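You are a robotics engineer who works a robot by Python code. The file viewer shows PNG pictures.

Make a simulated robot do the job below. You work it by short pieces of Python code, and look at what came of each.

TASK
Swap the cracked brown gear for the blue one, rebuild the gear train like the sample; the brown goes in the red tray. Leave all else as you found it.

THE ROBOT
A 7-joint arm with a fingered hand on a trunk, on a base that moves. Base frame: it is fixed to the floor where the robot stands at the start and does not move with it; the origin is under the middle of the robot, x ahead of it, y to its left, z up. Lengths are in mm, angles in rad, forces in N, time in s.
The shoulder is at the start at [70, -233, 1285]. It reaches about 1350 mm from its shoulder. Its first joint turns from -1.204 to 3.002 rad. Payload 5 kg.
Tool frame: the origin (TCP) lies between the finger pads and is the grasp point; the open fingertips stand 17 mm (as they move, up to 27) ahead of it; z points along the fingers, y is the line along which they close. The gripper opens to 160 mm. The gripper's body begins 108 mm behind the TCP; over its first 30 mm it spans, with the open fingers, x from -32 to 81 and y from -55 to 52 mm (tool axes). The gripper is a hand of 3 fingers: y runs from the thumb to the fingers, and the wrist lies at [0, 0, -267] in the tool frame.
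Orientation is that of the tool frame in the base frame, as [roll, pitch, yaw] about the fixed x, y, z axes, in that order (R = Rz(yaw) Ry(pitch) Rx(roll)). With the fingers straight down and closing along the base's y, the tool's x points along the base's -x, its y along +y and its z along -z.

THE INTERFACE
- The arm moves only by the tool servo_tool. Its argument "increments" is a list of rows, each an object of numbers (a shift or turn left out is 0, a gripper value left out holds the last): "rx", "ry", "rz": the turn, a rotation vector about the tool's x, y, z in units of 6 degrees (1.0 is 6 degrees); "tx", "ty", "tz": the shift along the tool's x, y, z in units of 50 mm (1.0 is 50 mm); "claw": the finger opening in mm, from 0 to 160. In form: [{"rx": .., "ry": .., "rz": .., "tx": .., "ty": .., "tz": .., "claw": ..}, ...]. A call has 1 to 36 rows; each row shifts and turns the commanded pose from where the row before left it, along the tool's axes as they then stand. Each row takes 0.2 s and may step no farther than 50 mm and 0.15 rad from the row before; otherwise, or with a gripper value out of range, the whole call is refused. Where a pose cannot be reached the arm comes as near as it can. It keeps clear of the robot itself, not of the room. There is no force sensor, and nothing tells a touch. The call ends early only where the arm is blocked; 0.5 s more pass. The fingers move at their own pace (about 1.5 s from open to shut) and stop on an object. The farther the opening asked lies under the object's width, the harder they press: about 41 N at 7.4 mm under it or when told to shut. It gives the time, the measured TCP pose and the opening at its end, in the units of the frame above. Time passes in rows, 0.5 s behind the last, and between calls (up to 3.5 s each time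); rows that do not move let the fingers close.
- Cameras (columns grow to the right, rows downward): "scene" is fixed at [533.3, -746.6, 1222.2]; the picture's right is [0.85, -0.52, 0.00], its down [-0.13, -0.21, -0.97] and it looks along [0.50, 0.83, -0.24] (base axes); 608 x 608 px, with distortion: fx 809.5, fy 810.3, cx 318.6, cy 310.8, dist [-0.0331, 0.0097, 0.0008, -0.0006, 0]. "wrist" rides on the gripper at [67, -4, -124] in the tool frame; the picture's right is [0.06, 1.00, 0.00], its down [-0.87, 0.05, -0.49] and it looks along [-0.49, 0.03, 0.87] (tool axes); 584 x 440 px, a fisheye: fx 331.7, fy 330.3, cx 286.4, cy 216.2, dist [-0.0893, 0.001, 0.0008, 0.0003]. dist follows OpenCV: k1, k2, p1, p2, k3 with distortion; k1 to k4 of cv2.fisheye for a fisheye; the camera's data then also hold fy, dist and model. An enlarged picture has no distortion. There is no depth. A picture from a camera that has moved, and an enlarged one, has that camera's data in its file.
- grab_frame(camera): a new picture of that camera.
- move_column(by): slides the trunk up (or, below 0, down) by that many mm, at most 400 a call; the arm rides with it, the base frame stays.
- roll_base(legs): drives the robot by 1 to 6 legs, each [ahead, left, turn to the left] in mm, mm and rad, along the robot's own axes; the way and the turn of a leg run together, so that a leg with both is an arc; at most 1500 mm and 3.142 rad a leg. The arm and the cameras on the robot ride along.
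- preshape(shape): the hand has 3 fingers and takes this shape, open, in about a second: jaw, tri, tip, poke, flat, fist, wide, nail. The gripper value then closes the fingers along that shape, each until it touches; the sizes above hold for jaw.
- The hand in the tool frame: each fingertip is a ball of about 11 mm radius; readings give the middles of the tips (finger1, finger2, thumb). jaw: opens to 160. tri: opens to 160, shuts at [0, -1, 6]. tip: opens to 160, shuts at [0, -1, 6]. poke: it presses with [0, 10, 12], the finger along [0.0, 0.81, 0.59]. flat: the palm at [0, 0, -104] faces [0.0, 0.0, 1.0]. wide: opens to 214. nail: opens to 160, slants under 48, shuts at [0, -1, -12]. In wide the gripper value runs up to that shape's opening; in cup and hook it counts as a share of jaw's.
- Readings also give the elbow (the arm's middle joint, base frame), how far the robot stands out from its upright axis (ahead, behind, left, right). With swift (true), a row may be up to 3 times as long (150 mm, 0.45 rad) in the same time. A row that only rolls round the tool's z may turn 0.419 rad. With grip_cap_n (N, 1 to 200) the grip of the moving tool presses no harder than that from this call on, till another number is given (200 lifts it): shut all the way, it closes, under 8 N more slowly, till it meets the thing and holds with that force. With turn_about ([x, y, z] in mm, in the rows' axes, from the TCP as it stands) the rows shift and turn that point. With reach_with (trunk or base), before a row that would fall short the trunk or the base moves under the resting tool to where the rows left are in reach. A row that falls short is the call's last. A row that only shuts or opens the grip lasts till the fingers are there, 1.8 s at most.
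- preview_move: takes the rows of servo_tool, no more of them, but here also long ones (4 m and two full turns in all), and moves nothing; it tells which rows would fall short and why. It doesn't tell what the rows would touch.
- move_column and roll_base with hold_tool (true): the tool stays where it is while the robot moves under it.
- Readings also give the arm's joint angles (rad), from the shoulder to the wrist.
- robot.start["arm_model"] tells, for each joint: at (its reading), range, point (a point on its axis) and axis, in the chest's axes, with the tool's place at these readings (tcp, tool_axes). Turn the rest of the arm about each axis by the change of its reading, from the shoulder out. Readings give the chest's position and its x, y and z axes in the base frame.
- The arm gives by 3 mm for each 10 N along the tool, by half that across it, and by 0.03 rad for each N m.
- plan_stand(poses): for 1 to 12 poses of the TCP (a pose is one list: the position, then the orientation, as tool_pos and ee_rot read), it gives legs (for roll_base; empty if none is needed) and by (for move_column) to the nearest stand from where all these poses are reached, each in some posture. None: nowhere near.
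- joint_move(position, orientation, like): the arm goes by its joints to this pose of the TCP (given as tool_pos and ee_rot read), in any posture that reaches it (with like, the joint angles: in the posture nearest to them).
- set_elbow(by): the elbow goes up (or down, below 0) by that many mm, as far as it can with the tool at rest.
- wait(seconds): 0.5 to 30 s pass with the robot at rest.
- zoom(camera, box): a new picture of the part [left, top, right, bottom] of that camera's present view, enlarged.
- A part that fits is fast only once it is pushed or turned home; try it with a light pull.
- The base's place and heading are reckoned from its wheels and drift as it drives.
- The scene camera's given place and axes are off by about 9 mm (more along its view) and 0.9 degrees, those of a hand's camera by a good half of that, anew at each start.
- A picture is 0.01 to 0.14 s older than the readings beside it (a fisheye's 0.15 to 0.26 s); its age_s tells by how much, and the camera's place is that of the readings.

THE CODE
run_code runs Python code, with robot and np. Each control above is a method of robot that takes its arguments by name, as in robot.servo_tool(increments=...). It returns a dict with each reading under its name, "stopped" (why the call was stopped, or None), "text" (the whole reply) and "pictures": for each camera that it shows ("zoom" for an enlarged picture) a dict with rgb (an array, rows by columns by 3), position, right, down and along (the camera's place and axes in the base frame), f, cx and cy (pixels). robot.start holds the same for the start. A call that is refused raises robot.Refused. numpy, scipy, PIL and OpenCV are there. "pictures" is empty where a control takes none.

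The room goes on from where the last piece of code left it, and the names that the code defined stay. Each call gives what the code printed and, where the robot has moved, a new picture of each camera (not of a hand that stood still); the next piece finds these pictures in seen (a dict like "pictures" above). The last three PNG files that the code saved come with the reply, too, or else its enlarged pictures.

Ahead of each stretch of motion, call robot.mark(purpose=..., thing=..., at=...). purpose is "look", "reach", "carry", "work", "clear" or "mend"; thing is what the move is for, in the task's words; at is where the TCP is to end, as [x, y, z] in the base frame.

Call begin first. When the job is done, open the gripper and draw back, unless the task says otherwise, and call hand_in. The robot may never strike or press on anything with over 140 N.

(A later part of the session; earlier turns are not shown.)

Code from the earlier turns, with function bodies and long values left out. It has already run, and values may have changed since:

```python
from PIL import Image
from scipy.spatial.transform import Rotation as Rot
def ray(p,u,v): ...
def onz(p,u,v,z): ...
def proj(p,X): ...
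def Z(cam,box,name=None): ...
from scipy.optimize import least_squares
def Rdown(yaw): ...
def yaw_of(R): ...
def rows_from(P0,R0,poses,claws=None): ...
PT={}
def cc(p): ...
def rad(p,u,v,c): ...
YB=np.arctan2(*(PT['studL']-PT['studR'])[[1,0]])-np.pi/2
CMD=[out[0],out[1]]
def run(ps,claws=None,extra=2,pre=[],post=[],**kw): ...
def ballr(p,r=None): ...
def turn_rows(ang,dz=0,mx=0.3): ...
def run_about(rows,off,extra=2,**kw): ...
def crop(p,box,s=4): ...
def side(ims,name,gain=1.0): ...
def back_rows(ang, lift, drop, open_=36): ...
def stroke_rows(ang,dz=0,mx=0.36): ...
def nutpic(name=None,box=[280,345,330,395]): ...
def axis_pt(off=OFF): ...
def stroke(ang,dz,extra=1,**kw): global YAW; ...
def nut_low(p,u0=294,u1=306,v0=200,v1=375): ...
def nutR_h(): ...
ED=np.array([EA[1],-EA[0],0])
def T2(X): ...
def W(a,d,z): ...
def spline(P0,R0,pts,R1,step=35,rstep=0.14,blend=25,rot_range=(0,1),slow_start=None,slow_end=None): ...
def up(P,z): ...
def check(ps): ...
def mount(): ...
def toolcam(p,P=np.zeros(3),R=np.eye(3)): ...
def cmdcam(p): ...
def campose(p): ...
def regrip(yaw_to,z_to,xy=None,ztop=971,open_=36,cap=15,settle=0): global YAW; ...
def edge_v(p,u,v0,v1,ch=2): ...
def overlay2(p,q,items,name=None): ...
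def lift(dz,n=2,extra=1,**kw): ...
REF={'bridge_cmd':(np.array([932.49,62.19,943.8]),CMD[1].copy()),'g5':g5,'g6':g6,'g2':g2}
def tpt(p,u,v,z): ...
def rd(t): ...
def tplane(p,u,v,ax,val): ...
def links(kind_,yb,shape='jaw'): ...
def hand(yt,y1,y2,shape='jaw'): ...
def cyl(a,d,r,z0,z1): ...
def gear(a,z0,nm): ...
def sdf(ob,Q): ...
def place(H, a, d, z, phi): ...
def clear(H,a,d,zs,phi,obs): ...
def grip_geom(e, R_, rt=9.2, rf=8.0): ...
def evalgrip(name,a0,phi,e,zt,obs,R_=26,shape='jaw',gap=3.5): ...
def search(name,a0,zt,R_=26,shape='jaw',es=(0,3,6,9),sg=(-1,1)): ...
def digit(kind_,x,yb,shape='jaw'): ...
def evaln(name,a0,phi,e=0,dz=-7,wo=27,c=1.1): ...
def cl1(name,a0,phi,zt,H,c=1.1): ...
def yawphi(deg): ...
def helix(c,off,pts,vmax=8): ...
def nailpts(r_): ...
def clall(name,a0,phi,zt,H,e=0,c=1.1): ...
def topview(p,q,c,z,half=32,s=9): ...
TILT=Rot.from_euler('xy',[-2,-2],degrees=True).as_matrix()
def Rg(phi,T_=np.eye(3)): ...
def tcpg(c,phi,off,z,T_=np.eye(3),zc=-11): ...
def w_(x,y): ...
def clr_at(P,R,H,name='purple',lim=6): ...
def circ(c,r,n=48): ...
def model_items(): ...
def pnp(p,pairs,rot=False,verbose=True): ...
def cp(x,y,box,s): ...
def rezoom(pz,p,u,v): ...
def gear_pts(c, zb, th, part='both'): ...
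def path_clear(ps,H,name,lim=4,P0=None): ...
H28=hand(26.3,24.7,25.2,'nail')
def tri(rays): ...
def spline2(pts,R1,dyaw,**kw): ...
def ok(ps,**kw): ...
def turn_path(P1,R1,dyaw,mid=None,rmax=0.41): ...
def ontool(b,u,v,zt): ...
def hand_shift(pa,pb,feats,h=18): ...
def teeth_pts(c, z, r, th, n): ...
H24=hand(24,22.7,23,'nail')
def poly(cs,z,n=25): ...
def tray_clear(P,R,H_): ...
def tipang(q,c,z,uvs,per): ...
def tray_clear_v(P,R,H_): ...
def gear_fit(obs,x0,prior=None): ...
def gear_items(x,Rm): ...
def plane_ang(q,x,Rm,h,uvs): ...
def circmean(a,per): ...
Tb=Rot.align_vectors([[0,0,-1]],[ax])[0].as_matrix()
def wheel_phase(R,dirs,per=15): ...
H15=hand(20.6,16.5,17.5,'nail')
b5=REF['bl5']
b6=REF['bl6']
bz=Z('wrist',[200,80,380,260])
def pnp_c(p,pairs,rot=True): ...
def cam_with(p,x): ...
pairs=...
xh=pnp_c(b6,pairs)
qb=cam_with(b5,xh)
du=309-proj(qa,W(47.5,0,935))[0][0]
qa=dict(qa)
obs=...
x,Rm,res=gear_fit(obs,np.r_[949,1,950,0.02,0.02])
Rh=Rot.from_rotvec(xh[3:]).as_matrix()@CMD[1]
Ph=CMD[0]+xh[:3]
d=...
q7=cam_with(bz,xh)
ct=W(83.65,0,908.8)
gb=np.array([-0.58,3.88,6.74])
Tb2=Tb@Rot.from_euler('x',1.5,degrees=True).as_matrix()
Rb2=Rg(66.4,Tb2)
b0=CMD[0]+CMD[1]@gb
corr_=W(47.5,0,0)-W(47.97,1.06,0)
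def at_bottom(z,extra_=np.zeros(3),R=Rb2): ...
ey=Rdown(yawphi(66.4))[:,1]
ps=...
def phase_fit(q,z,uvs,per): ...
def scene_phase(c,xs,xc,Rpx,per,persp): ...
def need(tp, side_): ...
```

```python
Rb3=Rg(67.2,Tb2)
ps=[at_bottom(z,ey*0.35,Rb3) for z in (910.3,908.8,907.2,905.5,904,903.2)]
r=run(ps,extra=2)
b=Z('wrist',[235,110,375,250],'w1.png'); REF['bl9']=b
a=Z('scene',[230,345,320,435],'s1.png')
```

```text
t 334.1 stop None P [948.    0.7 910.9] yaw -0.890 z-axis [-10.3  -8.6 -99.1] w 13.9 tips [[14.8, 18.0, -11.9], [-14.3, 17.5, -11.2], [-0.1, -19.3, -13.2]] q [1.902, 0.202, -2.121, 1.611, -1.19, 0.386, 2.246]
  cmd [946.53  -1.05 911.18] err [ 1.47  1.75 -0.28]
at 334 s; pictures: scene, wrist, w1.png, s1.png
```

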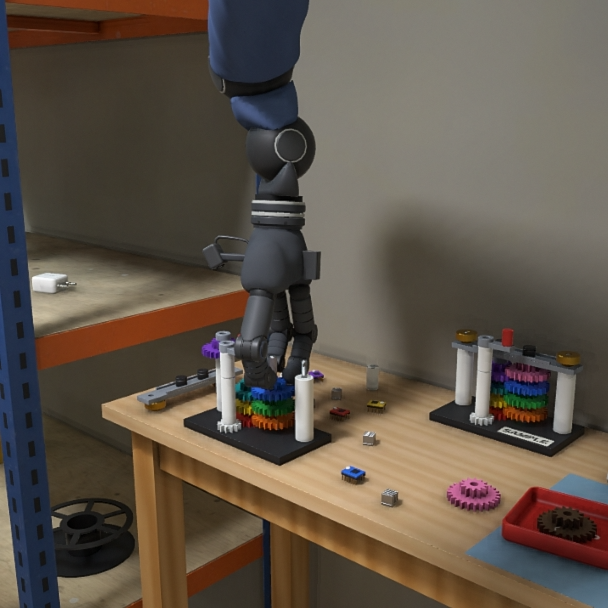

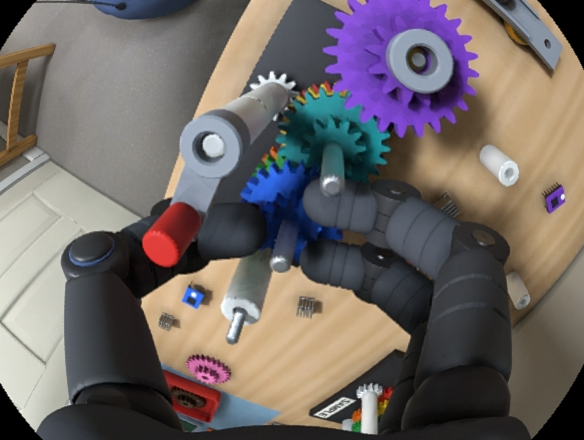

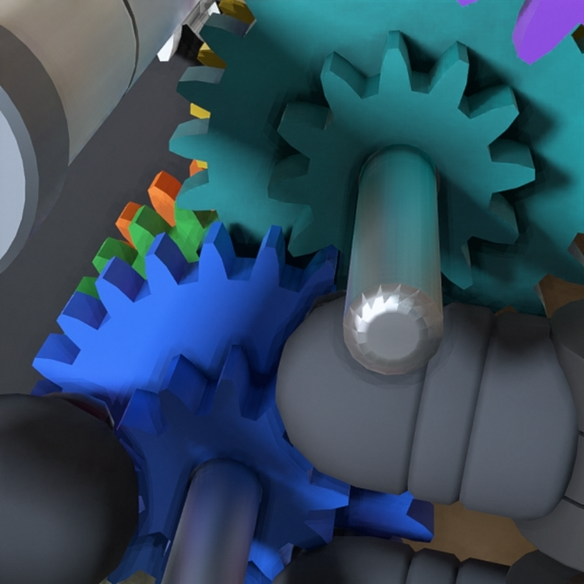

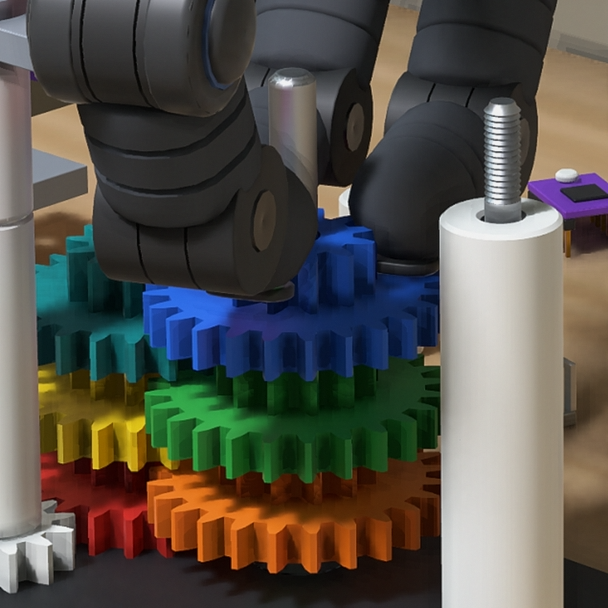

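```python
robot.mark(purpose='clear',thing='blue gear',at=[float(CMD[0][0]),float(CMD[0][1]),985.0])
r=run([],pre=[{'claw':27}],extra=1)
b=Z('wrist',[215,120,375,280],'w1.png'); REF['bl10']=b
a=Z('scene',[230,345,320,435],'s1.png')
print(robot.start['arm_model'] if isinstance(robot.start['arm_model'],str) else [ (j['range']) for j in robot.start['arm_model']['joints']] if 'joints' in robot.start['arm_model'] else robot.start['arm_model'])
print([l for l in r['text'].split('\n') if 'joints allow' in l])
```

```text
t 335.5 stop None P [948.1   0.3 910.9] yaw -0.890 z-axis [-10.3  -8.6 -99.1] w 24.9 tips [[15.1, 24.6, -12.1], [-15.3, 24.2, -11.6], [-0.3, -24.7, -13.0]] q [1.902, 0.202, -2.119, 1.611, -1.19, 0.386, 2.246]
  cmd [946.53  -1.05 911.18] err [ 1.57  1.35 -0.28]
{'at': [1.93732, -0.12409, -1.53205, 1.84534, -1.46119, 0.34418, 1.99543], 'range': [[-1.15192, 2.96706], [-0.40143, 2.56563], [-2.56563, 2.56563], [0.03491, 2.51327], [-1.46608, 1.46608], [-2.00713, 2.00713], [-3.00197, 3.00197]], 'point': [[64.6, -144.7, 0.9], [64.6, -232.7, 0.9], [220.4, -211.8, 61.5], [579.1, -125.7, 202.4], [452.2, 279.5, 170.3], [481.8, 292.6, 81.8], [482.2, 292.6, 26.8]], 'axis': [[0.0, -1.0, 0.0004], [0.3623, -0.0004, -0.9321], [0.9249, 0.1239, 0.3595], [-0.3576, -0.038, 0.9331], [0.8552, 0.388, 0.3435], [-0.412, 0.9112, -0.0035], [0.0074, -0.0005, -1.0]], 'slides': [False, False, False, False, False, False, False], 'tcp': [483.8, 292.5, -184.9], 'tool_axes': [[-1.0, -0.0001, -0.0074], [-0.0001, 1.0, -0.0005], [0.0074, -0.0005, -1.0]]}
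["joints allow a turn about the tool's z of: [0.698, -5.411]"]
at 336 s; pictures: scene, wrist, w1.png, s1.png
```

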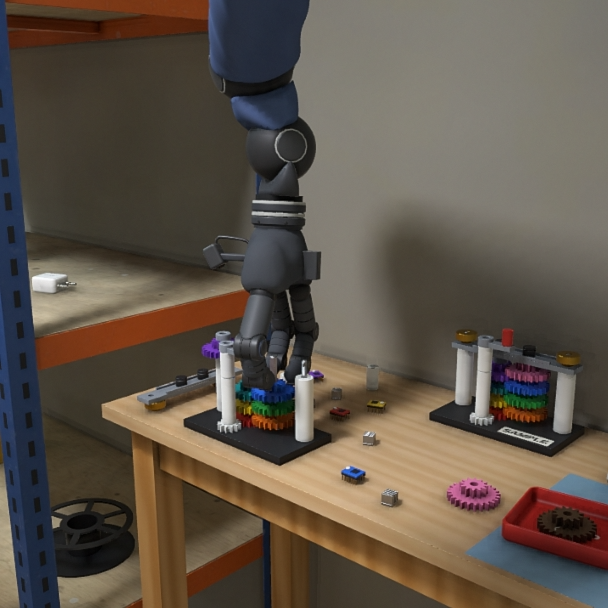

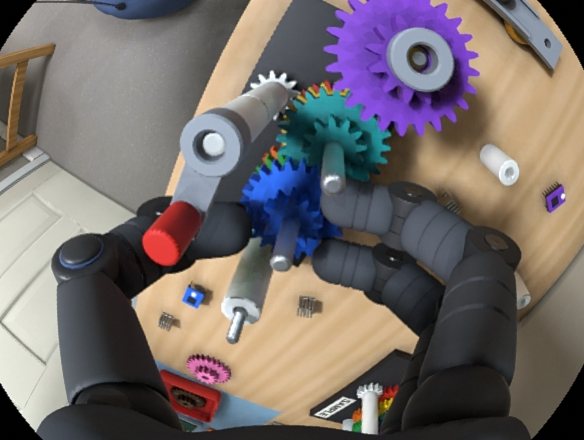

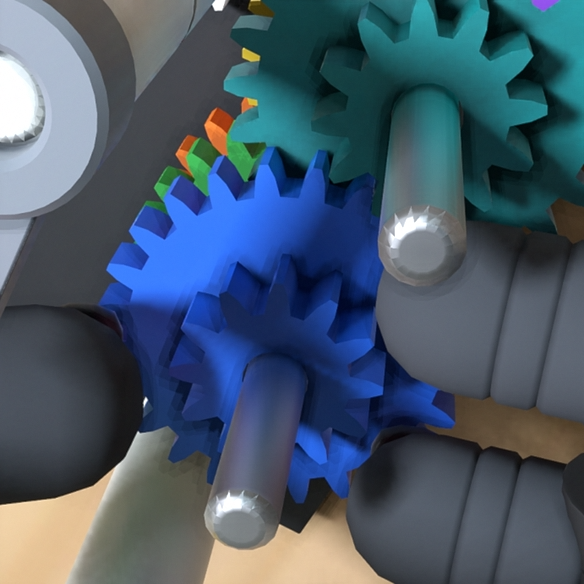

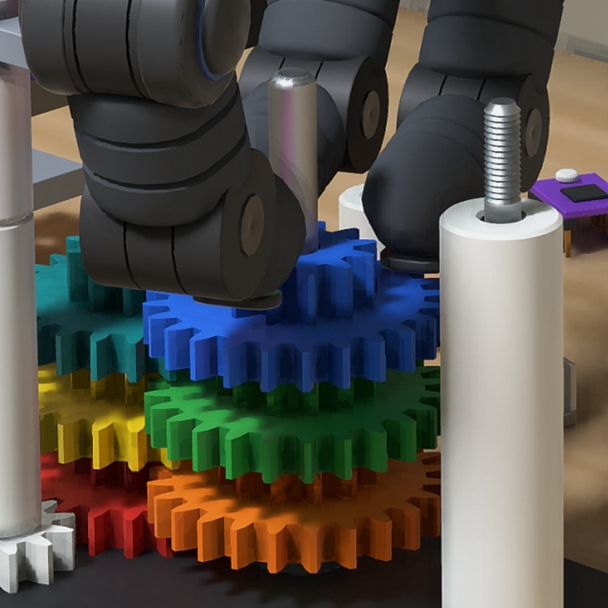

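```python
H13=hand(19.5,17,17,'nail')
def win(zb,gbv,H_,T_,name='purple',c=(83.65,0)):
    s=''
    for ph in range(112,146,3):
        R=Rg(ph,T_); cl=clr_at(W(c[0],c[1],zb)-R@gbv,R,H_,name,9); cl.pop('shA',None)
        s+=' %d:%s'%(ph,'%.1f'%min(v[0] for v in cl.values()) if cl else '-')
    return s
for nm,T_ in (('none',np.eye(3)),('TILT',TILT),('x+4',Rot.from_euler('x',4,degrees=True).as_matrix()),('y-4',Rot.from_euler('y',-4,degrees=True).as_matrix()),('y+4',Rot.from_euler('y',4,degrees=True).as_matrix())):
    print(nm)
    for zb in (945,935,925,917,912):
        print('  ',zb,win(zb,np.array([0,2.5,6.5]),H13,T_))
    print('   open',win(912,np.array([0,2.5,6.5]),H24,T_))
print(Rot.from_matrix(TILT).as_rotvec(degrees=True))
b=Z('wrist',[355,0,485,130],'w1.png'); REF['pu_far']=b
```

```text
none
   945  112:-5.3 115:-4.1 118:-2.8 121:-1.4 124:-0.1 127:1.3 130:2.8 133:4.2 136:5.3 139:6.5 142:7.6 145:8.8
   935  112:-7.3 115:-5.5 118:-3.7 121:-2.0 124:-0.6 127:0.9 130:2.3 133:1.7 136:1.3 139:1.1 142:0.9 145:0.9
   925  112:-6.3 115:-4.7 118:-3.4 121:-1.5 124:0.3 127:-0.5 130:-1.4 133:-2.8 136:-4.2 139:-5.5 142:-6.6 145:-7.4
   917  112:-6.9 115:-5.1 118:-3.3 121:-1.4 124:0.4 127:-0.5 130:-1.5 133:-2.9 136:-4.3 139:-5.6 142:-6.7 145:-8.4
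   912  112:-6.9 115:-5.1 118:-3.3 121:-1.4 124:0.4 127:-0.5 130:-1.5 133:-2.9 136:-4.3 139:-5.6 142:-6.7 145:-8.4
   open  112:-6.2 115:-4.5 118:-2.9 121:-1.2 124:0.5 127:-0.5 130:-1.4 133:-2.9 136:-4.3 139:-5.6 142:-6.8 145:-8.3
TILT
   945  112:-5.4 115:-4.0 118:-2.6 121:-1.1 124:0.3 127:1.8 130:3.3 133:4.7 136:5.9 139:7.1 142:8.3 145:-
   935  112:-6.4 115:-4.6 118:-2.9 121:-1.4 124:0.1 127:1.6 130:3.1 133:3.3 136:2.9 139:2.7 142:2.5 145:2.5
   925  112:-5.4 115:-3.6 118:-2.0 121:-0.4 124:1.1 127:0.4 130:-0.4 133:-1.8 136:-3.0 139:-4.1 142:-5.0 145:-5.7
   917  112:-5.6 115:-3.8 118:-2.0 121:-0.4 124:1.1 127:0.4 130:-0.8 133:-2.1 136:-3.4 139:-4.6 142:-5.9 145:-7.7
   912  112:-5.6 115:-3.8 118:-2.0 121:-0.4 124:1.1 127:0.4 130:-0.8 133:-2.4 136:-4.2 139:-4.6 142:-5.9 145:-7.7
   open  112:-5.6 115:-3.8 118:-2.1 121:-0.4 124:1.2 127:0.3 130:-0.8 133:-2.2 136:-3.5 139:-4.8 142:-5.9 145:-7.7
x+4
   945  112:-3.6 115:-2.6 118:-1.6 121:-0.4 124:0.8 127:2.1 130:3.3 133:4.6 136:5.7 139:6.8 142:7.8 145:8.0
   935  112:-7.2 115:-5.5 118:-4.3 121:-2.5 124:-0.6 127:1.0 130:1.1 133:0.4 136:-0.2 139:-0.6 142:-0.8 145:-0.9
   925  112:-6.4 115:-5.2 118:-4.0 121:-2.8 124:-1.4 127:-0.5 130:-1.6 133:-2.6 136:-4.2 139:-5.7 142:-7.1 145:-8.3
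   917  112:-7.5 115:-5.8 118:-4.0 121:-2.2 124:-0.4 127:-0.5 130:-1.6 133:-2.6 136:-4.2 139:-5.7 142:-7.1 145:-8.3
   912  112:-7.5 115:-5.8 118:-4.0 121:-2.2 124:-0.4 127:-0.5 130:-1.6 133:-2.6 136:-4.2 139:-5.7 142:-7.1 145:-8.3
   open  112:-6.1 115:-4.5 118:-2.8 121:-1.2 124:0.4 127:-0.5 130:-1.6 133:-2.6 136:-4.2 139:-5.7 142:-7.1 145:-8.3
y-4
   945  112:-4.1 115:-2.8 118:-1.4 121:-0.0 124:1.4 127:2.8 130:4.2 133:5.6 136:6.7 139:7.8 142:- 145:-
   935  112:-5.6 115:-4.0 118:-2.2 121:-0.7 124:0.9 127:2.4 130:3.9 133:3.4 136:3.0 139:2.6 142:2.4 145:2.2
   925  112:-5.2 115:-3.4 118:-1.6 121:0.1 124:1.4 127:1.0 130:0.1 133:-1.0 136:-2.4 139:-3.6 142:-4.7 145:-5.7
   917  112:-5.3 115:-3.4 118:-1.6 121:0.3 124:1.9 127:1.0 130:0.1 133:-1.3 136:-2.7 139:-4.0 142:-5.1 145:-6.6
   912  112:-5.3 115:-3.4 118:-1.6 121:0.3 124:1.9 127:1.0 130:0.1 133:-1.3 136:-2.9 139:-4.4 142:-5.1 145:-6.6
   open  112:-4.7 115:-3.0 118:-1.3 121:0.3 124:1.9 127:0.8 130:-0.1 133:-1.4 136:-2.8 139:-4.1 142:-5.4 145:-6.7
y+4
   945  112:-6.5 115:-5.4 118:-4.1 121:-2.9 124:-1.5 127:-0.1 130:1.3 133:2.7 136:4.0 139:5.1 142:6.3 145:7.4
   935  112:-8.9 115:-7.1 118:-5.3 121:-3.6 124:-2.1 127:-0.6 130:0.5 133:0.1 136:-0.3 139:-0.5 142:-0.5 145:-0.3
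   925  112:-7.9 115:-6.1 118:-4.3 121:-3.1 124:-1.3 127:-1.9 130:-3.0 133:-4.5 136:-5.9 139:-7.1 142:-8.2 145:-8.8
   917  112:-7.9 115:-6.4 118:-4.7 121:-2.9 124:-1.1 127:-1.9 130:-3.0 133:-4.5 136:-5.9 139:-7.1 142:-8.2 145:-10.0
   912  112:-7.9 115:-6.4 118:-4.7 121:-2.9 124:-1.1 127:-1.9 130:-3.0 133:-4.5 136:-5.9 139:-7.1 142:-8.2 145:-10.0
   open  112:-7.7 115:-6.1 118:-4.4 121:-2.7 124:-1.0 127:-1.7 130:-2.8 133:-4.3 136:-5.7 139:-7.0 142:-8.1 145:-9.7
[-2.   -2.   -0.03]
at 336 s; pictures: w1.png
```

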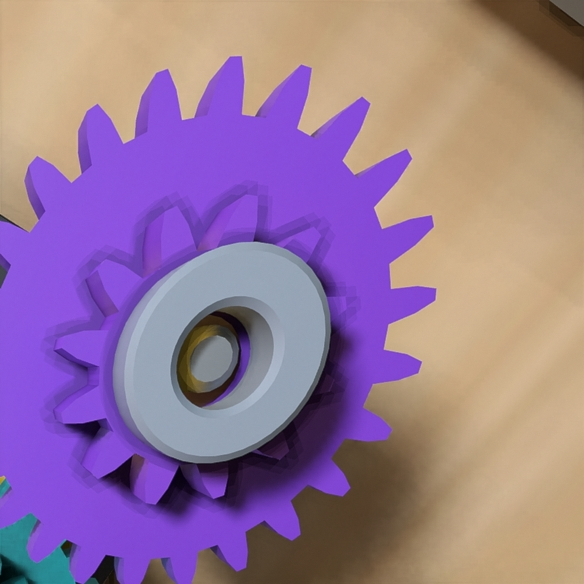

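```python
q=cmdcam(REF['pu_far'])
print('wheel far',phase_fit(q,940.7,[(435,293),(418,365),(388,434),(344,493),(295,536),(241,570),(430,221),(408,155),(364,103),(303,74),(231,66),(156,81),(85,119),(29,172),(34,559)],15))
print('pinion far',phase_fit(q,950.1,[(56,346),(58,415),(88,473),(147,502),(217,497),(92,271),(163,219),(243,203)],30))
Pp,Rp=REF['purple_park']; q2=toolcam(REF['purple_rel'],Pp,Rp)
print('wheel rel',phase_fit(q2,940.7,[(281,44),(354,48),(207,56),(425,72),(484,111),(141,86),(90,135),(523,164),(133,451),(188,481),(247,498),(309,499),(371,490),(428,466),(520,385)],15))
print('pinion rel',phase_fit(q2,950.1,[(307,210),(232,222),(384,234),(173,268),(153,335),(168,399)],30))
q=cmdcam(REF['bl10'])
print('blue pinion',phase_fit(q,916.8,[(281,285),(330,301),(365,340),(381,390),(368,431),(323,459),(228,292),(187,322),(170,367),(182,413)],30))
a=Z('scene',[245,365,301,421],'s1.png')
```

```text
wheel far (np.float64(12.6), np.float64(25.3), array([130.7,   0.9, 940.7]), 0.2)
pinion far (np.float64(4.8), np.float64(13.3), array([130.5,   0.2, 950.1]), 0.25)
wheel rel (np.float64(12.9), np.float64(25.5), array([131.9,   1.4, 940.7]), 0.16)
pinion rel (np.float64(5.8), np.float64(13.6), array([132.2,   1.6, 950.1]), 0.18)
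blue pinion (np.float64(10.7), np.float64(13.4), array([ 47.9,   0.1, 916.8]), 0.31)
at 336 s; pictures: s1.png
```

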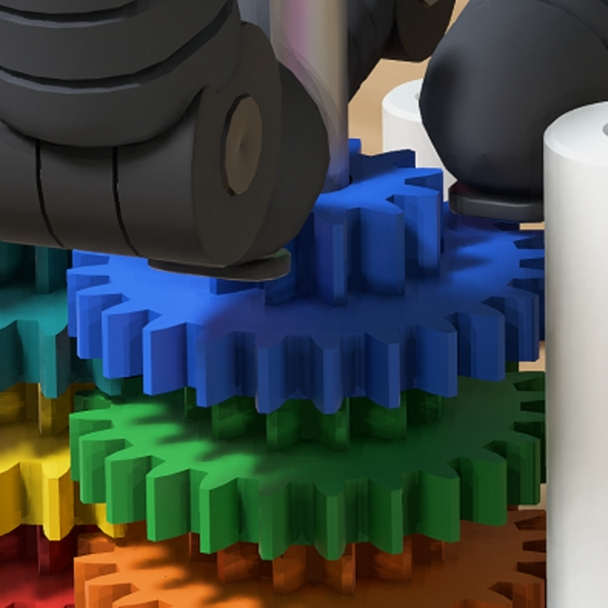

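```python
TY=Rot.from_euler('xy',[-1.5,-3],degrees=True).as_matrix()
hP=tcpg(W(131.6,1.2,0),123,(0.3,2.4),962,TY)
p0=CMD[0].copy()
pu=[(p0+[0,0,dz]+ey*s,Rg(66.5,Rot.from_euler('x',t,degrees=True).as_matrix())) for dz,s,t in ((3,0.5,7),(11,1.0,5.5),(24,1.5,4),(42,2,2.5),(60,2,1.2))]
ps=pu+spline(pu[-1][0],pu[-1][1],[pu[-1][0]*[1,1,0]+[0,0,990],hP*[1,1,0]+[0,0,990],hP],Rg(123,TY),step=30,rstep=0.14,blend=[12,20],rot_range=(0.12,0.88),slow_end=(4,8))
print(np.round([list(T2(p[0]))+[np.degrees(YB-yaw_of(p[1]))%360] for p in ps],1))
print(path_clear(ps,H28,'brown2',5))
rest=[(hP+[0,0,-25],Rg(123,TY)),(hP+[0,0,5],Rg(123,TY)),(W(83.6,0,966),Rg(129,TY)),(W(83.6,0,940),Rg(128,TY)),(W(83.6,0,915),Rg(128,TY))]
rows=rows_from(CMD[0],CMD[1],ps+rest); t=robot.preview_move(increments=rows)['text']; print(t)
```

```text
[[ 46.5  -2.3 914.2  66.5]
 [ 46.7  -1.9 922.2  66.5]
 [ 46.9  -1.4 935.2  66.5]
 [ 47.1  -0.9 953.2  66.5]
 [ 47.1  -0.9 971.2  66.5]
 [ 47.4  -0.9 981.2  66.5]
 [ 60.6  -1.  990.   72.3]
 [ 73.4  -1.  990.   80.3]
 [ 84.3  -1.  990.   88.3]
 [ 94.7  -1.  990.   96.3]
 [105.1  -1.  990.  104.3]
 [116.5  -1.  989.7 112.3]
 [128.7  -1.  982.9 120.3]
 [132.   -1.  968.6 123. ]
 [132.   -1.  962.  123. ]]
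{'tealP': (1.8, 143, 0, 911.9), 'arm': (2.3, 0, 3, 939.7)}
would fall short: row 12, 13, 14, 18 (row 12: joint 5, 7 at its end (1 is at the shoulder); short by 6.0 mm and 0.07 rad; another posture of the arm reaches the last pose; with reach_with the robot looks for a place from which the rows are in reach)
fingertips at the last pose, as now bent (base frame): [[967.0, 42.0, 926.0], [956.0, 14.0, 927.0], [916.0, 46.0, 927.0]]
at 336 s; pictures: scene, wrist
```

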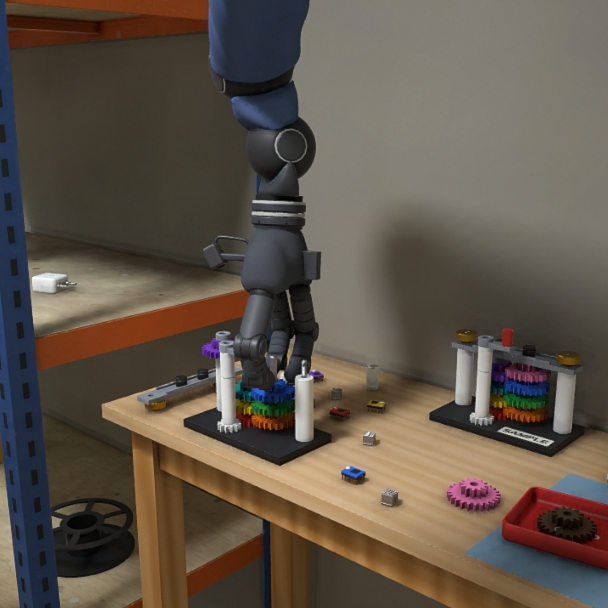

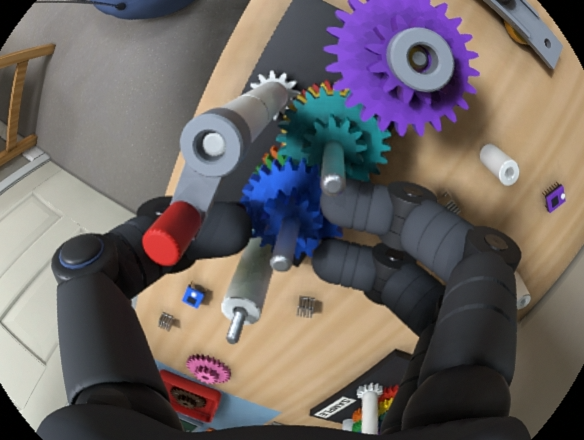

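```python
robot.mark(purpose='clear',thing='blue gear',at=[float(p0[0]),float(p0[1]),984.0])
pu2=pu+[(pu[-1][0]*[1,1,0]+[0,0,983],Rg(66.5))]
if ok(pu2):
    r=run(pu2,extra=0)
    robot.mark(purpose='reach',thing='purple gear with its spacer ring',at=[float(hP[0]),float(hP[1]),937.0])
    dy=2*np.pi-np.radians(123-66.5)
    ps=turn_path(hP*[1,1,0]+[0,0,981],Rg(123,TY),dy,mid=[CMD[0]*[1,1,0]+[0,5,1000],hP*[1,1,0]+[0,-5,996]])
    ps+=[(hP*[1,1,0]+[0,0,z],Rg(123,TY)) for z in (974,966,961,959)]
    print(path_clear(ps,H28,'brown2',8))
    if ok(ps):
        r=run(ps,extra=3,swift=True)
        b=Z('wrist',[225,130,345,250],'w1.png'); REF['pu1']=b
        a=Z('scene',[245,365,301,421],'s1.png')
```

```text
6 every row is in reach
t 337.1 stop None P [947.6   0.6 983.1] yaw -0.879 z-axis [  -0.     0.3 -100. ] w 24.8 tips [[15.1, 24.6, -12.1], [-15.3, 24.2, -11.6], [-0.3, -24.7, -13.0]] q [1.986, 0.291, -2.056, 1.728, -1.155, 0.333, 2.29]
  cmd [948.07   0.22 983.  ] err [-0.47  0.38  0.1 ]
{}
20 every row is in reach
t 341.9 stop None P [924.9  82.6 958.9] yaw -1.868 z-axis [  0.8  -5.5 -99.8] w 24.8 tips [[15.1, 24.6, -12.1], [-15.3, 24.2, -11.6], [-0.3, -24.7, -13.0]] q [2.22, -0.061, -2.449, 1.737, -0.649, 0.51, -2.684]
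  cmd [924.52  81.77 959.  ] err [ 0.38  0.83 -0.1 ]
at 342 s; pictures: scene, wrist, w1.png, s1.png
```

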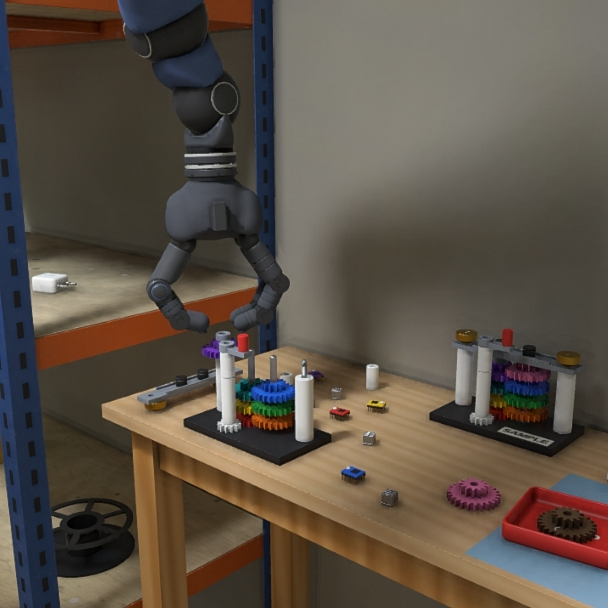

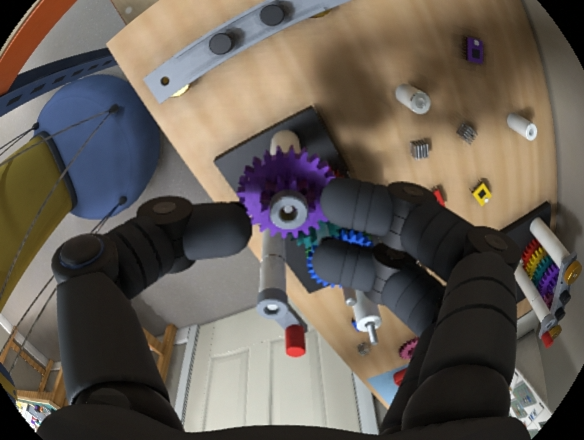

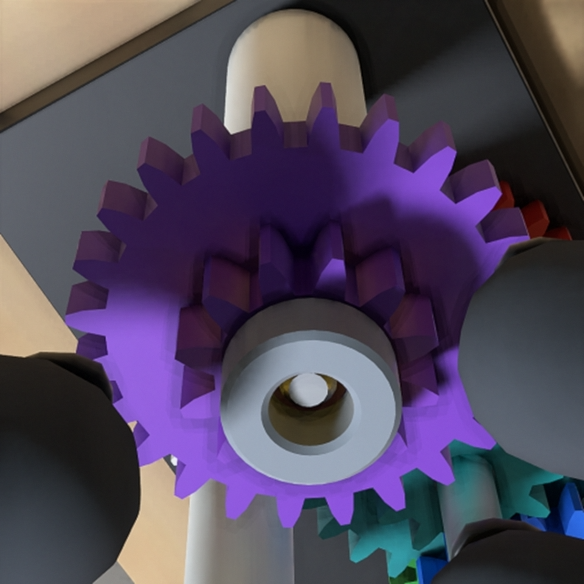

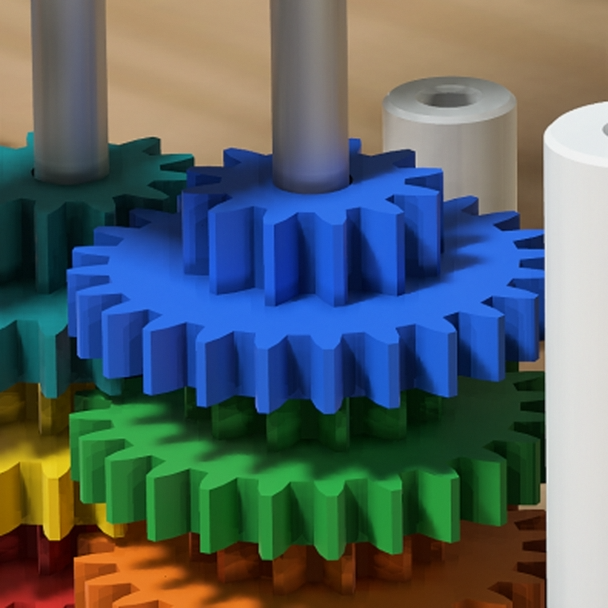

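```python
b=REF['pu1']; q=cmdcam(b)
print('wheel',phase_fit(q,940.7,[(262,113),(328,109),(392,121),(451,149),(498,191),(197,131),(142,164),(99,208),(74,263),(65,319),(181,495),(232,517),(288,527),(345,524),(399,508),(449,484),(491,447)],15))
print('pinion',phase_fit(q,950.1,[(267,258),(337,260),(399,291),(208,289),(178,347),(436,348),(181,410)],30))
st=onz(q,309,390,952.8); rg=onz(q,311,414,957.5); print('stud',T2(st),'ring',T2(rg))
print('tool x',np.degrees(np.arctan2(CMD[1][1,0],CMD[1][0,0])))
print('blue pinion',scene_phase(W(47.5,0,0),[213,269,340,401],311.5,131,30,0.015),'wheel',scene_phase(W(47.5,0,0),[148,201,263,329,393,452],311.5,247,15,0.027))
```

```text
wheel (np.float64(12.1), np.float64(25.5), array([130.9,   0.1, 940.7]), 0.14)
pinion (np.float64(2.2), np.float64(13.5), array([131.5,   0.1, 950.1]), 0.29)
stud [131.31   0.36 952.8 ] ring [131.38   0.51 957.5 ]
tool x 72.99077010764398
[11.9 11.3 12.4 12.5]
[4.6 4.1 4.  4.  3.8 3.8]
blue pinion 13.0 wheel 5.0
at 342 s; pictures: none, as the robot has not moved
```

```python
gP=tcpg(W(131.15,0.25,0),123,(0.3,2.2),937.0,TY)
robot.mark(purpose='reach',thing='purple gear with its spacer ring',at=[float(x) for x in gP])
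r=run([(gP*[1,1,0]+[0,0,z],CMD[1]) for z in (955,949,943,939,937)],post=[{},{'claw':10}],extra=5,grip_cap_n=9)
b1=Z('wrist',[225,150,345,270]); REF['pu2']=b1
robot.mark(purpose='carry',thing='purple gear with its spacer ring',at=[float(v) for v in W(83.65,0,917)])
r=run([(gP+[0,0,dz],CMD[1]) for dz in (0.8,1.6,2.6,4,6.5,9.5,12)],extra=3)
b2=Z('wrist',[225,150,345,270]); REF['pu3']=b2; a=Z('scene',[185,305,265,385],'s1.png'); REF['pu3s']=a
side([Image.fromarray(b1['rgb']),Image.fromarray(b2['rgb'])],'c1.png',1.3)
```

```text
t 344.8 stop None P [924.1  81.6 937.7] yaw -1.868 z-axis [  0.8  -5.5 -99.8] w 17.5 tips [[15.3, 19.9, -12.5], [-15.3, 17.1, -12.2], [-0.5, -19.6, -14.4]] q [2.166, -0.037, -2.412, 1.73, -0.709, 0.464, -2.712]
  cmd [923.93  81.01 937.  ] err [0.17 0.59 0.7 ]
t 346.9 stop None P [924.3  81.3 947.7] yaw -1.869 z-axis [  1.   -5.6 -99.8] w 14.1 tips [[15.1, 18.3, -12.2], [-14.9, 16.0, -12.2], [0.3, -19.1, -13.3]] q [2.18, -0.033, -2.407, 1.731, -0.714, 0.478, -2.714]
  cmd [923.93  81.01 949.  ] err [ 0.37  0.29 -1.3 ]
at 347 s; pictures: scene, wrist, s1.png, c1.png
```

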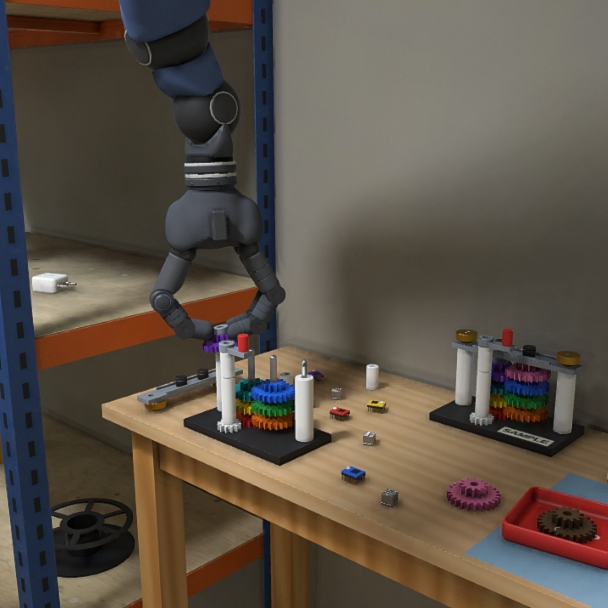

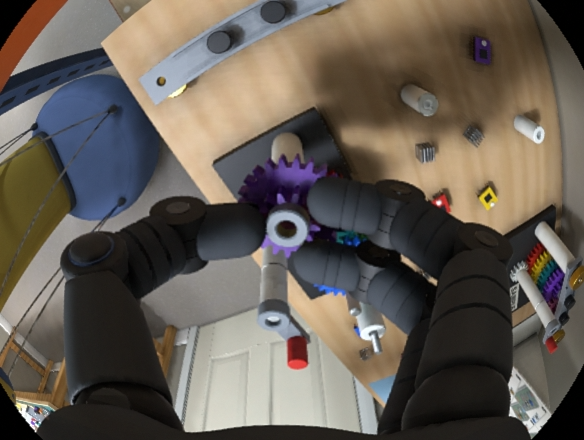

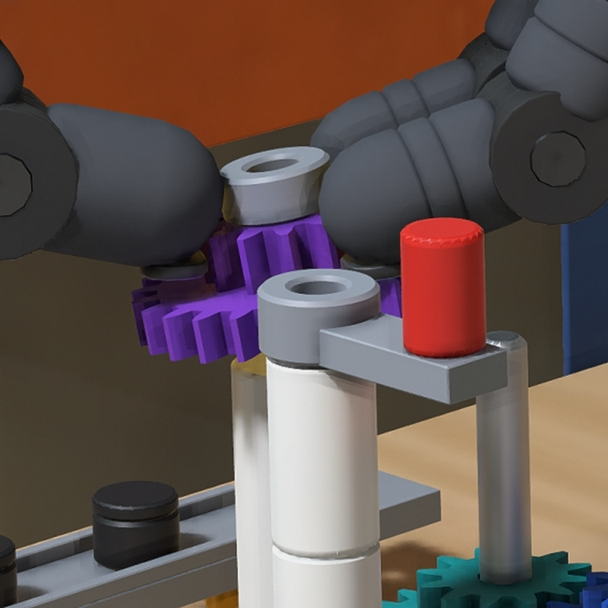

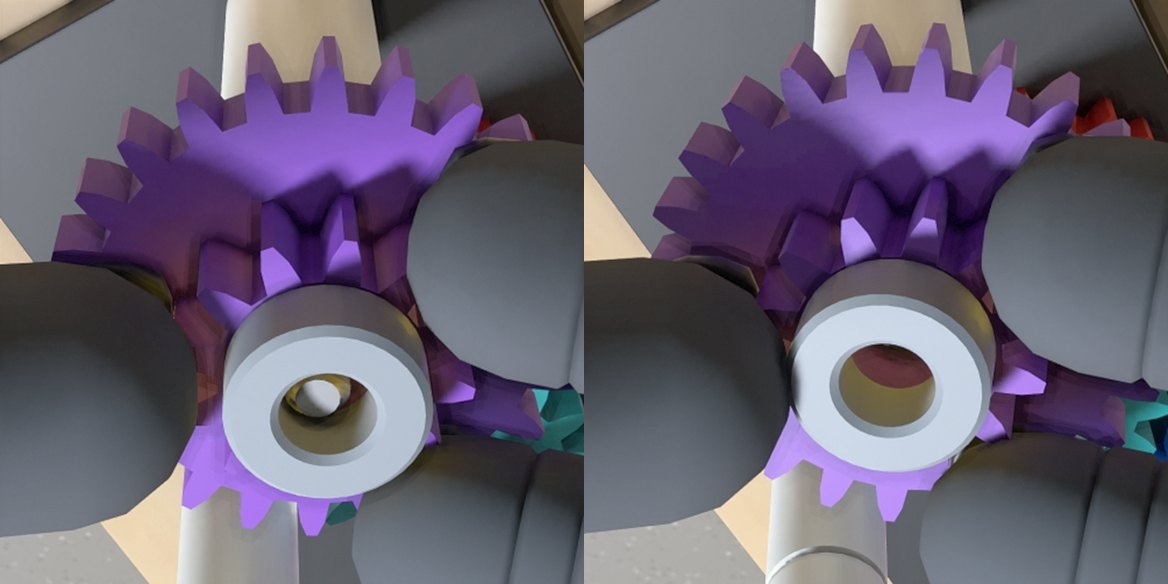

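```python
b=REF['pu3']; qb=cmdcam(b); qa=cc(REF['pu3s'])
obs=[(qb,'rim',u-584,v,25.5,0) for u,v in ((868,25),(937,23),(1009,37),(1074,72),(802,42),(743,76),(700,122),(674,178))]
obs+=[(qb,'rim',u-584,v,25.5,6.6) for u,v in ((856,56),(928,54),(999,68),(1068,104),(786,72),(724,106),(679,155),(654,212),(889,519),(827,504),(770,476))]
obs+=[(qb,'rim',u-584,v,13.5,16) for u,v in ((929,220),(847,221),(780,258),(1045,387),(999,437))]
obs+=[(qa,'rim',u,v,25.5,0) for u,v in ((152,355),(173,361),(203,363),(240,361),(140,345))]+[(qa,'rim',u,v,25.5,6.6) for u,v in ((147,319),(167,324),(196,327),(233,325),(132,291))]
x,Rm,res=gear_fit(obs,np.r_[926,81,942,-0.1,-0.1]); print(T2(x[:3]),'tilt',np.degrees(np.hypot(x[3],x[4])),np.round(res,1))
gbP=CMD[1].T@(x[:3]-CMD[0]); axP=CMD[1].T@Rm[:,2]; print('in tool',gbP,axP)
dP=plane_ang(qb,x,Rm,6.6,[(u-584,v) for u,v in ((856,56),(928,54),(999,68),(1068,104),(786,72),(724,106),(679,155),(654,212),(889,519),(827,504),(770,476))]); print('wheel',wheel_phase(np.eye(3),dP))
side([overlay2(b,qb,gear_items(x,Rm)),overlay2(REF['pu3s'],qa,gear_items(x,Rm)).resize((584,584))],'c1.png',1.2)
H14=hand(19.1,18.3,16,'nail')
top=np.array([0.0,1.5,-9.0])
for zb in (947,942,937,932,927,922,917,913):
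    s=''
    for tx in (-1.5,2,5,8):
        best=None
        for ph in range(121,146,1):
            R=Rg(ph,Rot.from_euler('xy',[tx,-3],degrees=True).as_matrix()); cl=clr_at(W(83.65,0,zb+16)-R@top,R,H14,'purple',9); cl.pop('shA',None)
            m=min([v[0] for v in cl.values()]+[9])
            if best is None or m>best[0]: best=(m,ph)
        s+='  tx%.1f: %.1f @%d'%(tx,*best)
    print(zb,s)
```

```text
[130.8    1.98 941.12] tilt 8.639065376891168 [-0.7 -2.1 -5.3 -5.  -1.1 -1.2 -0.5  1.5  5.7  4.7  2.3  2.3  2.4 -0.6 -1.3 -0.  -2.9 -2.3 -1.1 -2.4 -0.8 -1.2 -5.   6.1  0.9  0.9  1.7  2.9  0.5 -2.1 -2.3
 -3.  -2.  -1.9]
in tool [1.94 3.35 7.88] [-0.01 -0.12 -0.99]
wheel 13.18367746742058
947   tx-1.5: 9.0 @145  tx2.0: 9.0 @144  tx5.0: 9.0 @143  tx8.0: 9.0 @142
942   tx-1.5: 8.8 @145  tx2.0: 7.5 @141  tx5.0: 6.6 @138  tx8.0: 5.8 @136
937   tx-1.5: 4.7 @135  tx2.0: 3.8 @133  tx5.0: 3.3 @131  tx8.0: 2.6 @130
932   tx-1.5: 2.0 @129  tx2.0: 1.4 @128  tx5.0: 1.0 @127  tx8.0: 0.7 @126
927   tx-1.5: 0.6 @126  tx2.0: 0.2 @126  tx5.0: 0.1 @126  tx8.0: -0.0 @126
922   tx-1.5: 0.5 @124  tx2.0: 0.5 @125  tx5.0: 0.1 @125  tx8.0: -0.0 @126
917   tx-1.5: 0.5 @124  tx2.0: 0.5 @125  tx5.0: 0.4 @125  tx8.0: 0.1 @125
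913   tx-1.5: 0.5 @124  tx2.0: 0.5 @125  tx5.0: 0.4 @125  tx8.0: 0.4 @125
at 347 s; pictures: c1.png
```

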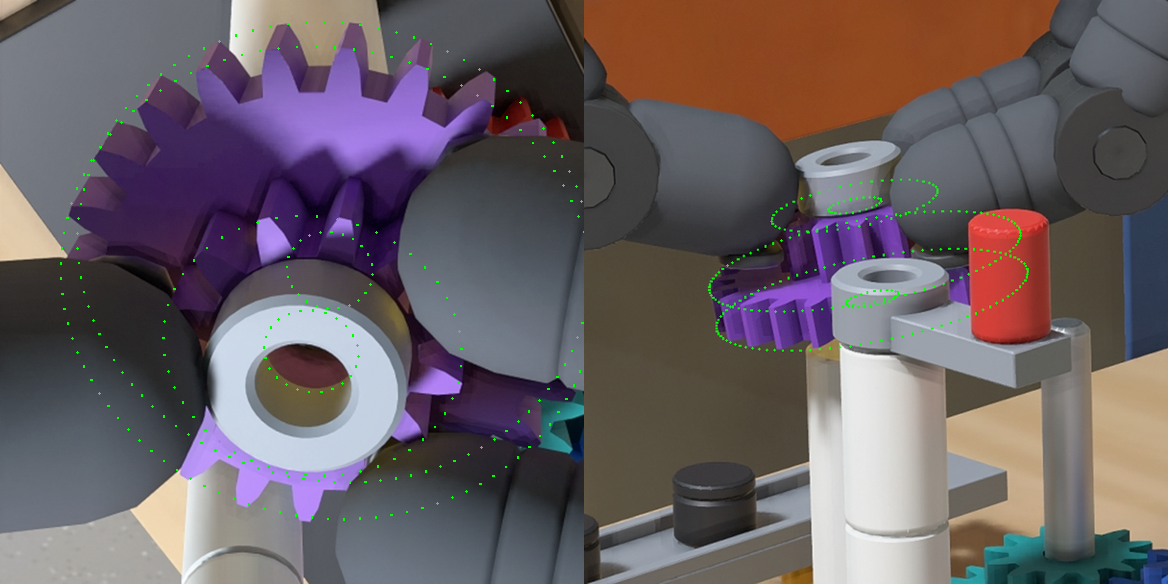

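```python
Tp=Rot.from_euler('xy',[7.0,-1.5],degrees=True).as_matrix()
Ra=Rg(131,Tp); print('gear axis',Ra@axP)
hA=W(83.65,1.2,951.5)-Ra@gbP
p0=CMD[0].copy()
ps=[(p0+[0,0,dz],CMD[1]) for dz in (2,6,11,15)]
ps+=spline(ps[-1][0],ps[-1][1],[p0*[1,1,0]+[0,0,973],hA*[1,1,0]+[0,0,974]+ED*3,hA],Ra,step=12,rstep=0.05,blend=[6,9],rot_range=(0.0,0.7),slow_start=(2,5),slow_end=(3,4))
print(np.round([T2(p[0]+p[1]@gbP) for p in ps],1)); print(path_clear(ps,H14,'purple',6))
if ok(ps):
    r=run(ps,extra=3)
    b2=Z('wrist',[225,150,345,270]); REF['pu4']=b2
    b=Z('wrist',[160,80,420,340]); REF['pu5']=b
    side([Image.fromarray(b2['rgb']),Image.fromarray(b['rgb'])],'c1.png',1.3)
    a=Z('scene',[218,322,288,392],'s1.png'); REF['pu5s']=a
```

```text
gear axis [0.01 0.02 1.  ]
[[130.8   2.  943.1]
 [130.8   2.  947.1]
 [130.8   2.  952.1]
 [130.8   2.  956.1]
 [130.3   1.9 962.1]
 [122.    2.3 965.2]
 [113.9   2.6 965.3]
 [105.7   3.  965.3]
 [ 95.6   3.5 965.5]
 [ 85.4   3.5 962.9]
 [ 83.7   1.9 955. ]
 [ 83.7   1.2 951.5]]
{}
12 every row is in reach
t 350.1 stop None P [937.9  35.8 959.4] yaw -2.001 z-axis [-12.5   2.3 -99.2] w 13.3 tips [[15.1, 18.3, -12.2], [-14.7, 15.6, -11.4], [0.3, -19.1, -13.3]] q [2.15, 0.084, -2.416, 1.684, -0.71, 0.614, -2.704]
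  cmd [937.17  35.34 959.78] err [ 0.73  0.46 -0.38]
at 350 s; pictures: scene, wrist, c1.png, s1.png
```

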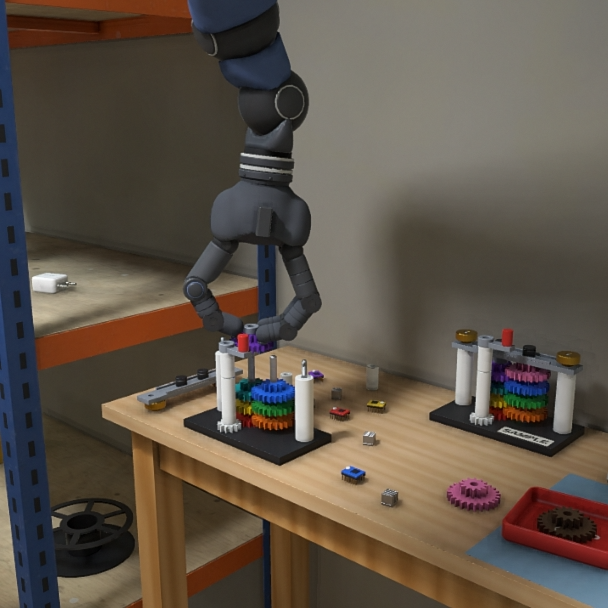

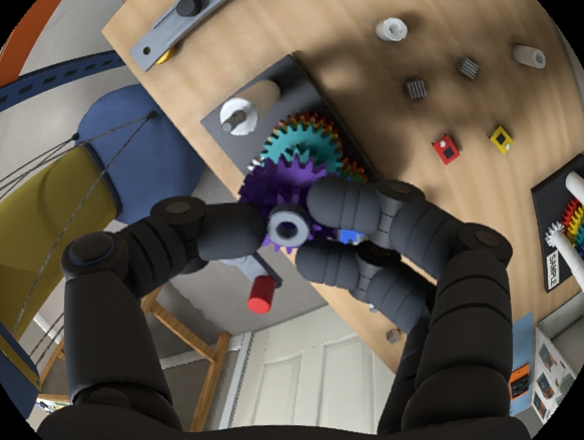

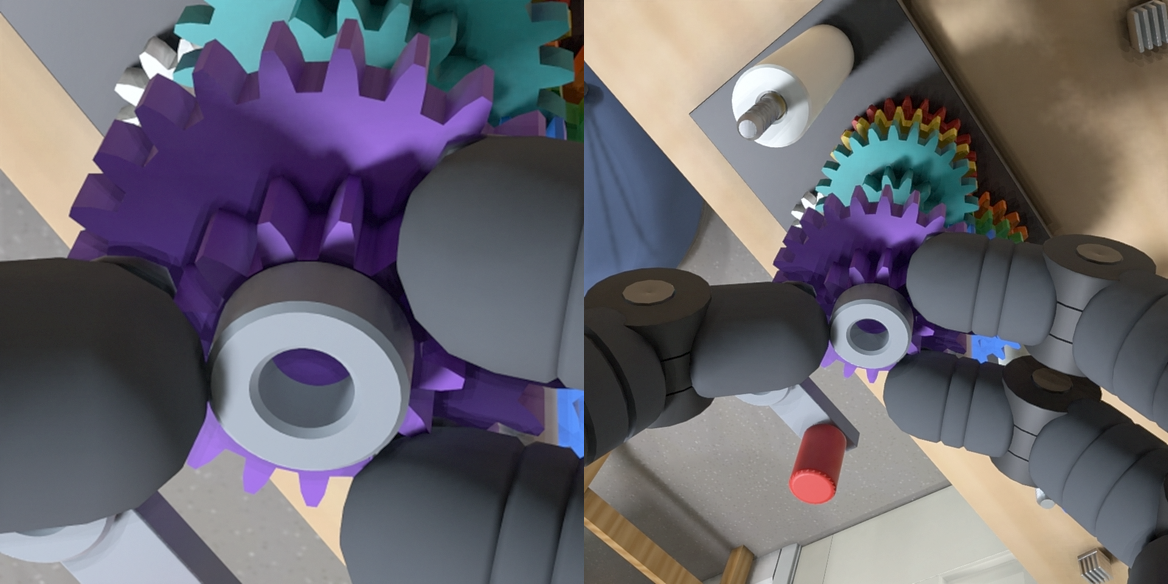

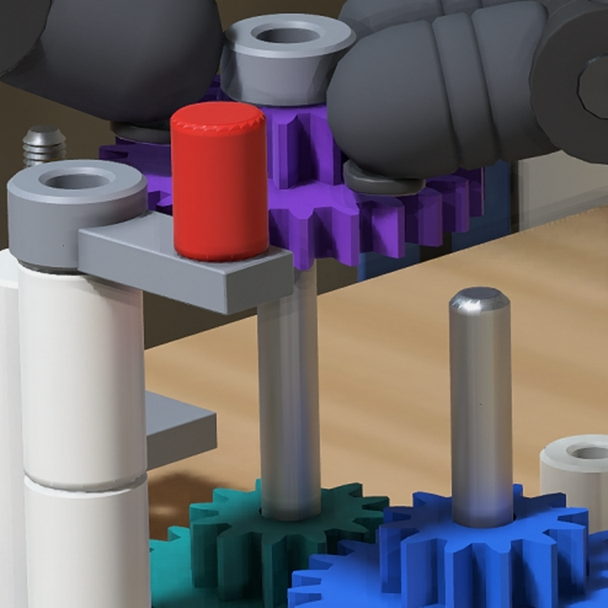

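```python
b6=REF['pu5']
side([crop(b6,(143,109,183,149),7),crop(b6,(198,455,258,515),5).resize((280,280)),crop(b6,(86,94,126,134),7),crop(b6,(440,478,480,518),7)],'c2.png')
overlay2(b6,cmdcam(b6),model_items()+[[PT['baseFL']]],'o1.png')
```

```text
at 350 s; pictures: c2.png, o1.png
```

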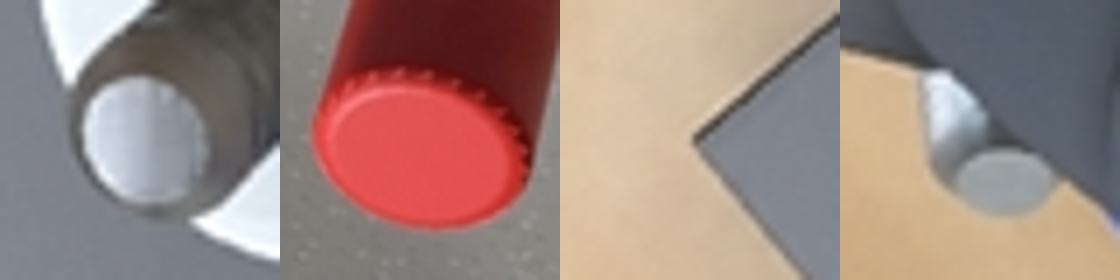

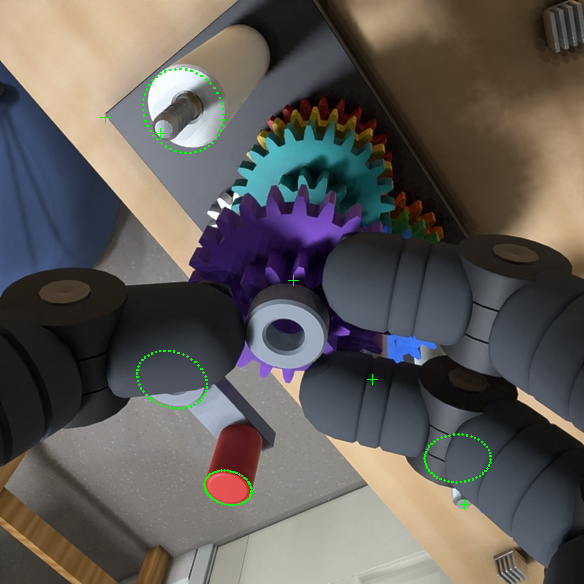

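```python
pairs=[(W(130.9,0,952.8),cp(145,139,(143,109),7)),(PT['knob'],cp(420-280,157,(198,455),280/60)),(PT['baseFL'],cp(693-560,142,(86,94),7)),(W(0,0,952.8),cp(1004-840,181,(440,478),7))]
xh=pnp_c(b6,pairs)
b5=REF['pu4']; qb=cam_with(b5,xh); qa=dict(cc(REF['pu5s']))
du=288.5-proj(qa,W(83.65,0,935))[0][0]; dv=294-proj(qa,W(47.5,0,947))[0][1]; print('scene bias',du,dv); qa['cx']+=du; qa['cy']+=dv
obs=[(qb,'rim',u,v,25.5,0) for u,v in ((282,21),(351,19),(423,34),(488,67),(215,40),(158,74),(116,120),(94,174),(540,113))]
obs+=[(qb,'rim',u,v,25.5,6.6) for u,v in ((270,50),(342,49),(415,64),(484,100),(200,67),(139,103),(95,153),(70,210),(311,504),(249,492),(191,467))]
obs+=[(qb,'rim',u,v,13.5,16) for u,v in ((343,223),(263,225),(200,262),(463,383),(424,429))]
obs+=[(qa,'rim',u,v,25.5,0) for u,v in ((305,270),(353,266),(400,257),(437,246),(466,231),(481,213))]+[(qa,'rim',u,v,25.5,6.6) for u,v in ((305,220),(353,216),(400,207),(437,197),(482,170),(101,146))]
x,Rm,res=gear_fit(obs,np.r_[939,36,951,0.01,0.01]); print(T2(x[:3]),'tilt',np.degrees(np.hypot(x[3],x[4])),Rm[:,2],np.round(res,1))
Rh=Rot.from_rotvec(xh[3:]).as_matrix()@CMD[1]; Ph=CMD[0]+xh[:3]
gbP2=Rh.T@(x[:3]-Ph); print('in tool',gbP2,Rh.T@Rm[:,2])
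dP=plane_ang(qb,x,Rm,6.6,((270,50),(342,49),(415,64),(484,100),(200,67),(139,103),(95,153),(70,210),(311,504),(249,492),(191,467))); print('wheel',wheel_phase(np.eye(3),dP))
rgX,res2=tri([ray(qb,303,393),ray(qa,287,35)]); print('ring top',T2(rgX),res2,'gear axis there',T2(x[:3]+Rm[:,2]*23.6))
side([overlay2(b5,qb,gear_items(x,Rm)+[[W(83.65,0,947)]]),overlay2(REF['pu5s'],qa,gear_items(x,Rm)+[[W(83.65,0,947)]]).resize((584,584))],'c1.png',1.2)
```

```text
hand off cmd [-0.64 -0.64 -0.41] [-0.   -0.01  0.01] res [-0.6  0.6  0.4 -1.4 -0.2 -0.2  0.5  1. ]
scene bias 2.7814607674715717 -1.7217944283062252
[ 83.82   1.27 951.18] tilt 1.7149082129916702 [-0.01 -0.03  1.  ] [-0.  -0.5 -1.5 -1.4  0.5  0.6  1.3  5.2 -1.4  0.7  1.6  1.   2.7 -1.7 -2.4 -1.6 -0.9  0.5 -1.1 -2.  -0.3  0.5  1.9 -2.7  5.9 -1.1 -1.  -0.3 -0.4 -0.   1.8
  0.3  0.5  1.3  0.3 -1.7 -2.2]
in tool [2.93 3.57 7.75] [-0.06 -0.11 -0.99]
wheel 6.033799292353562
ring top [ 83.74   1.02 974.61] [0.055675551153628766, 0.055675551153523455] gear axis there [ 83.22   0.9  974.77]
at 350 s; pictures: c1.png
```

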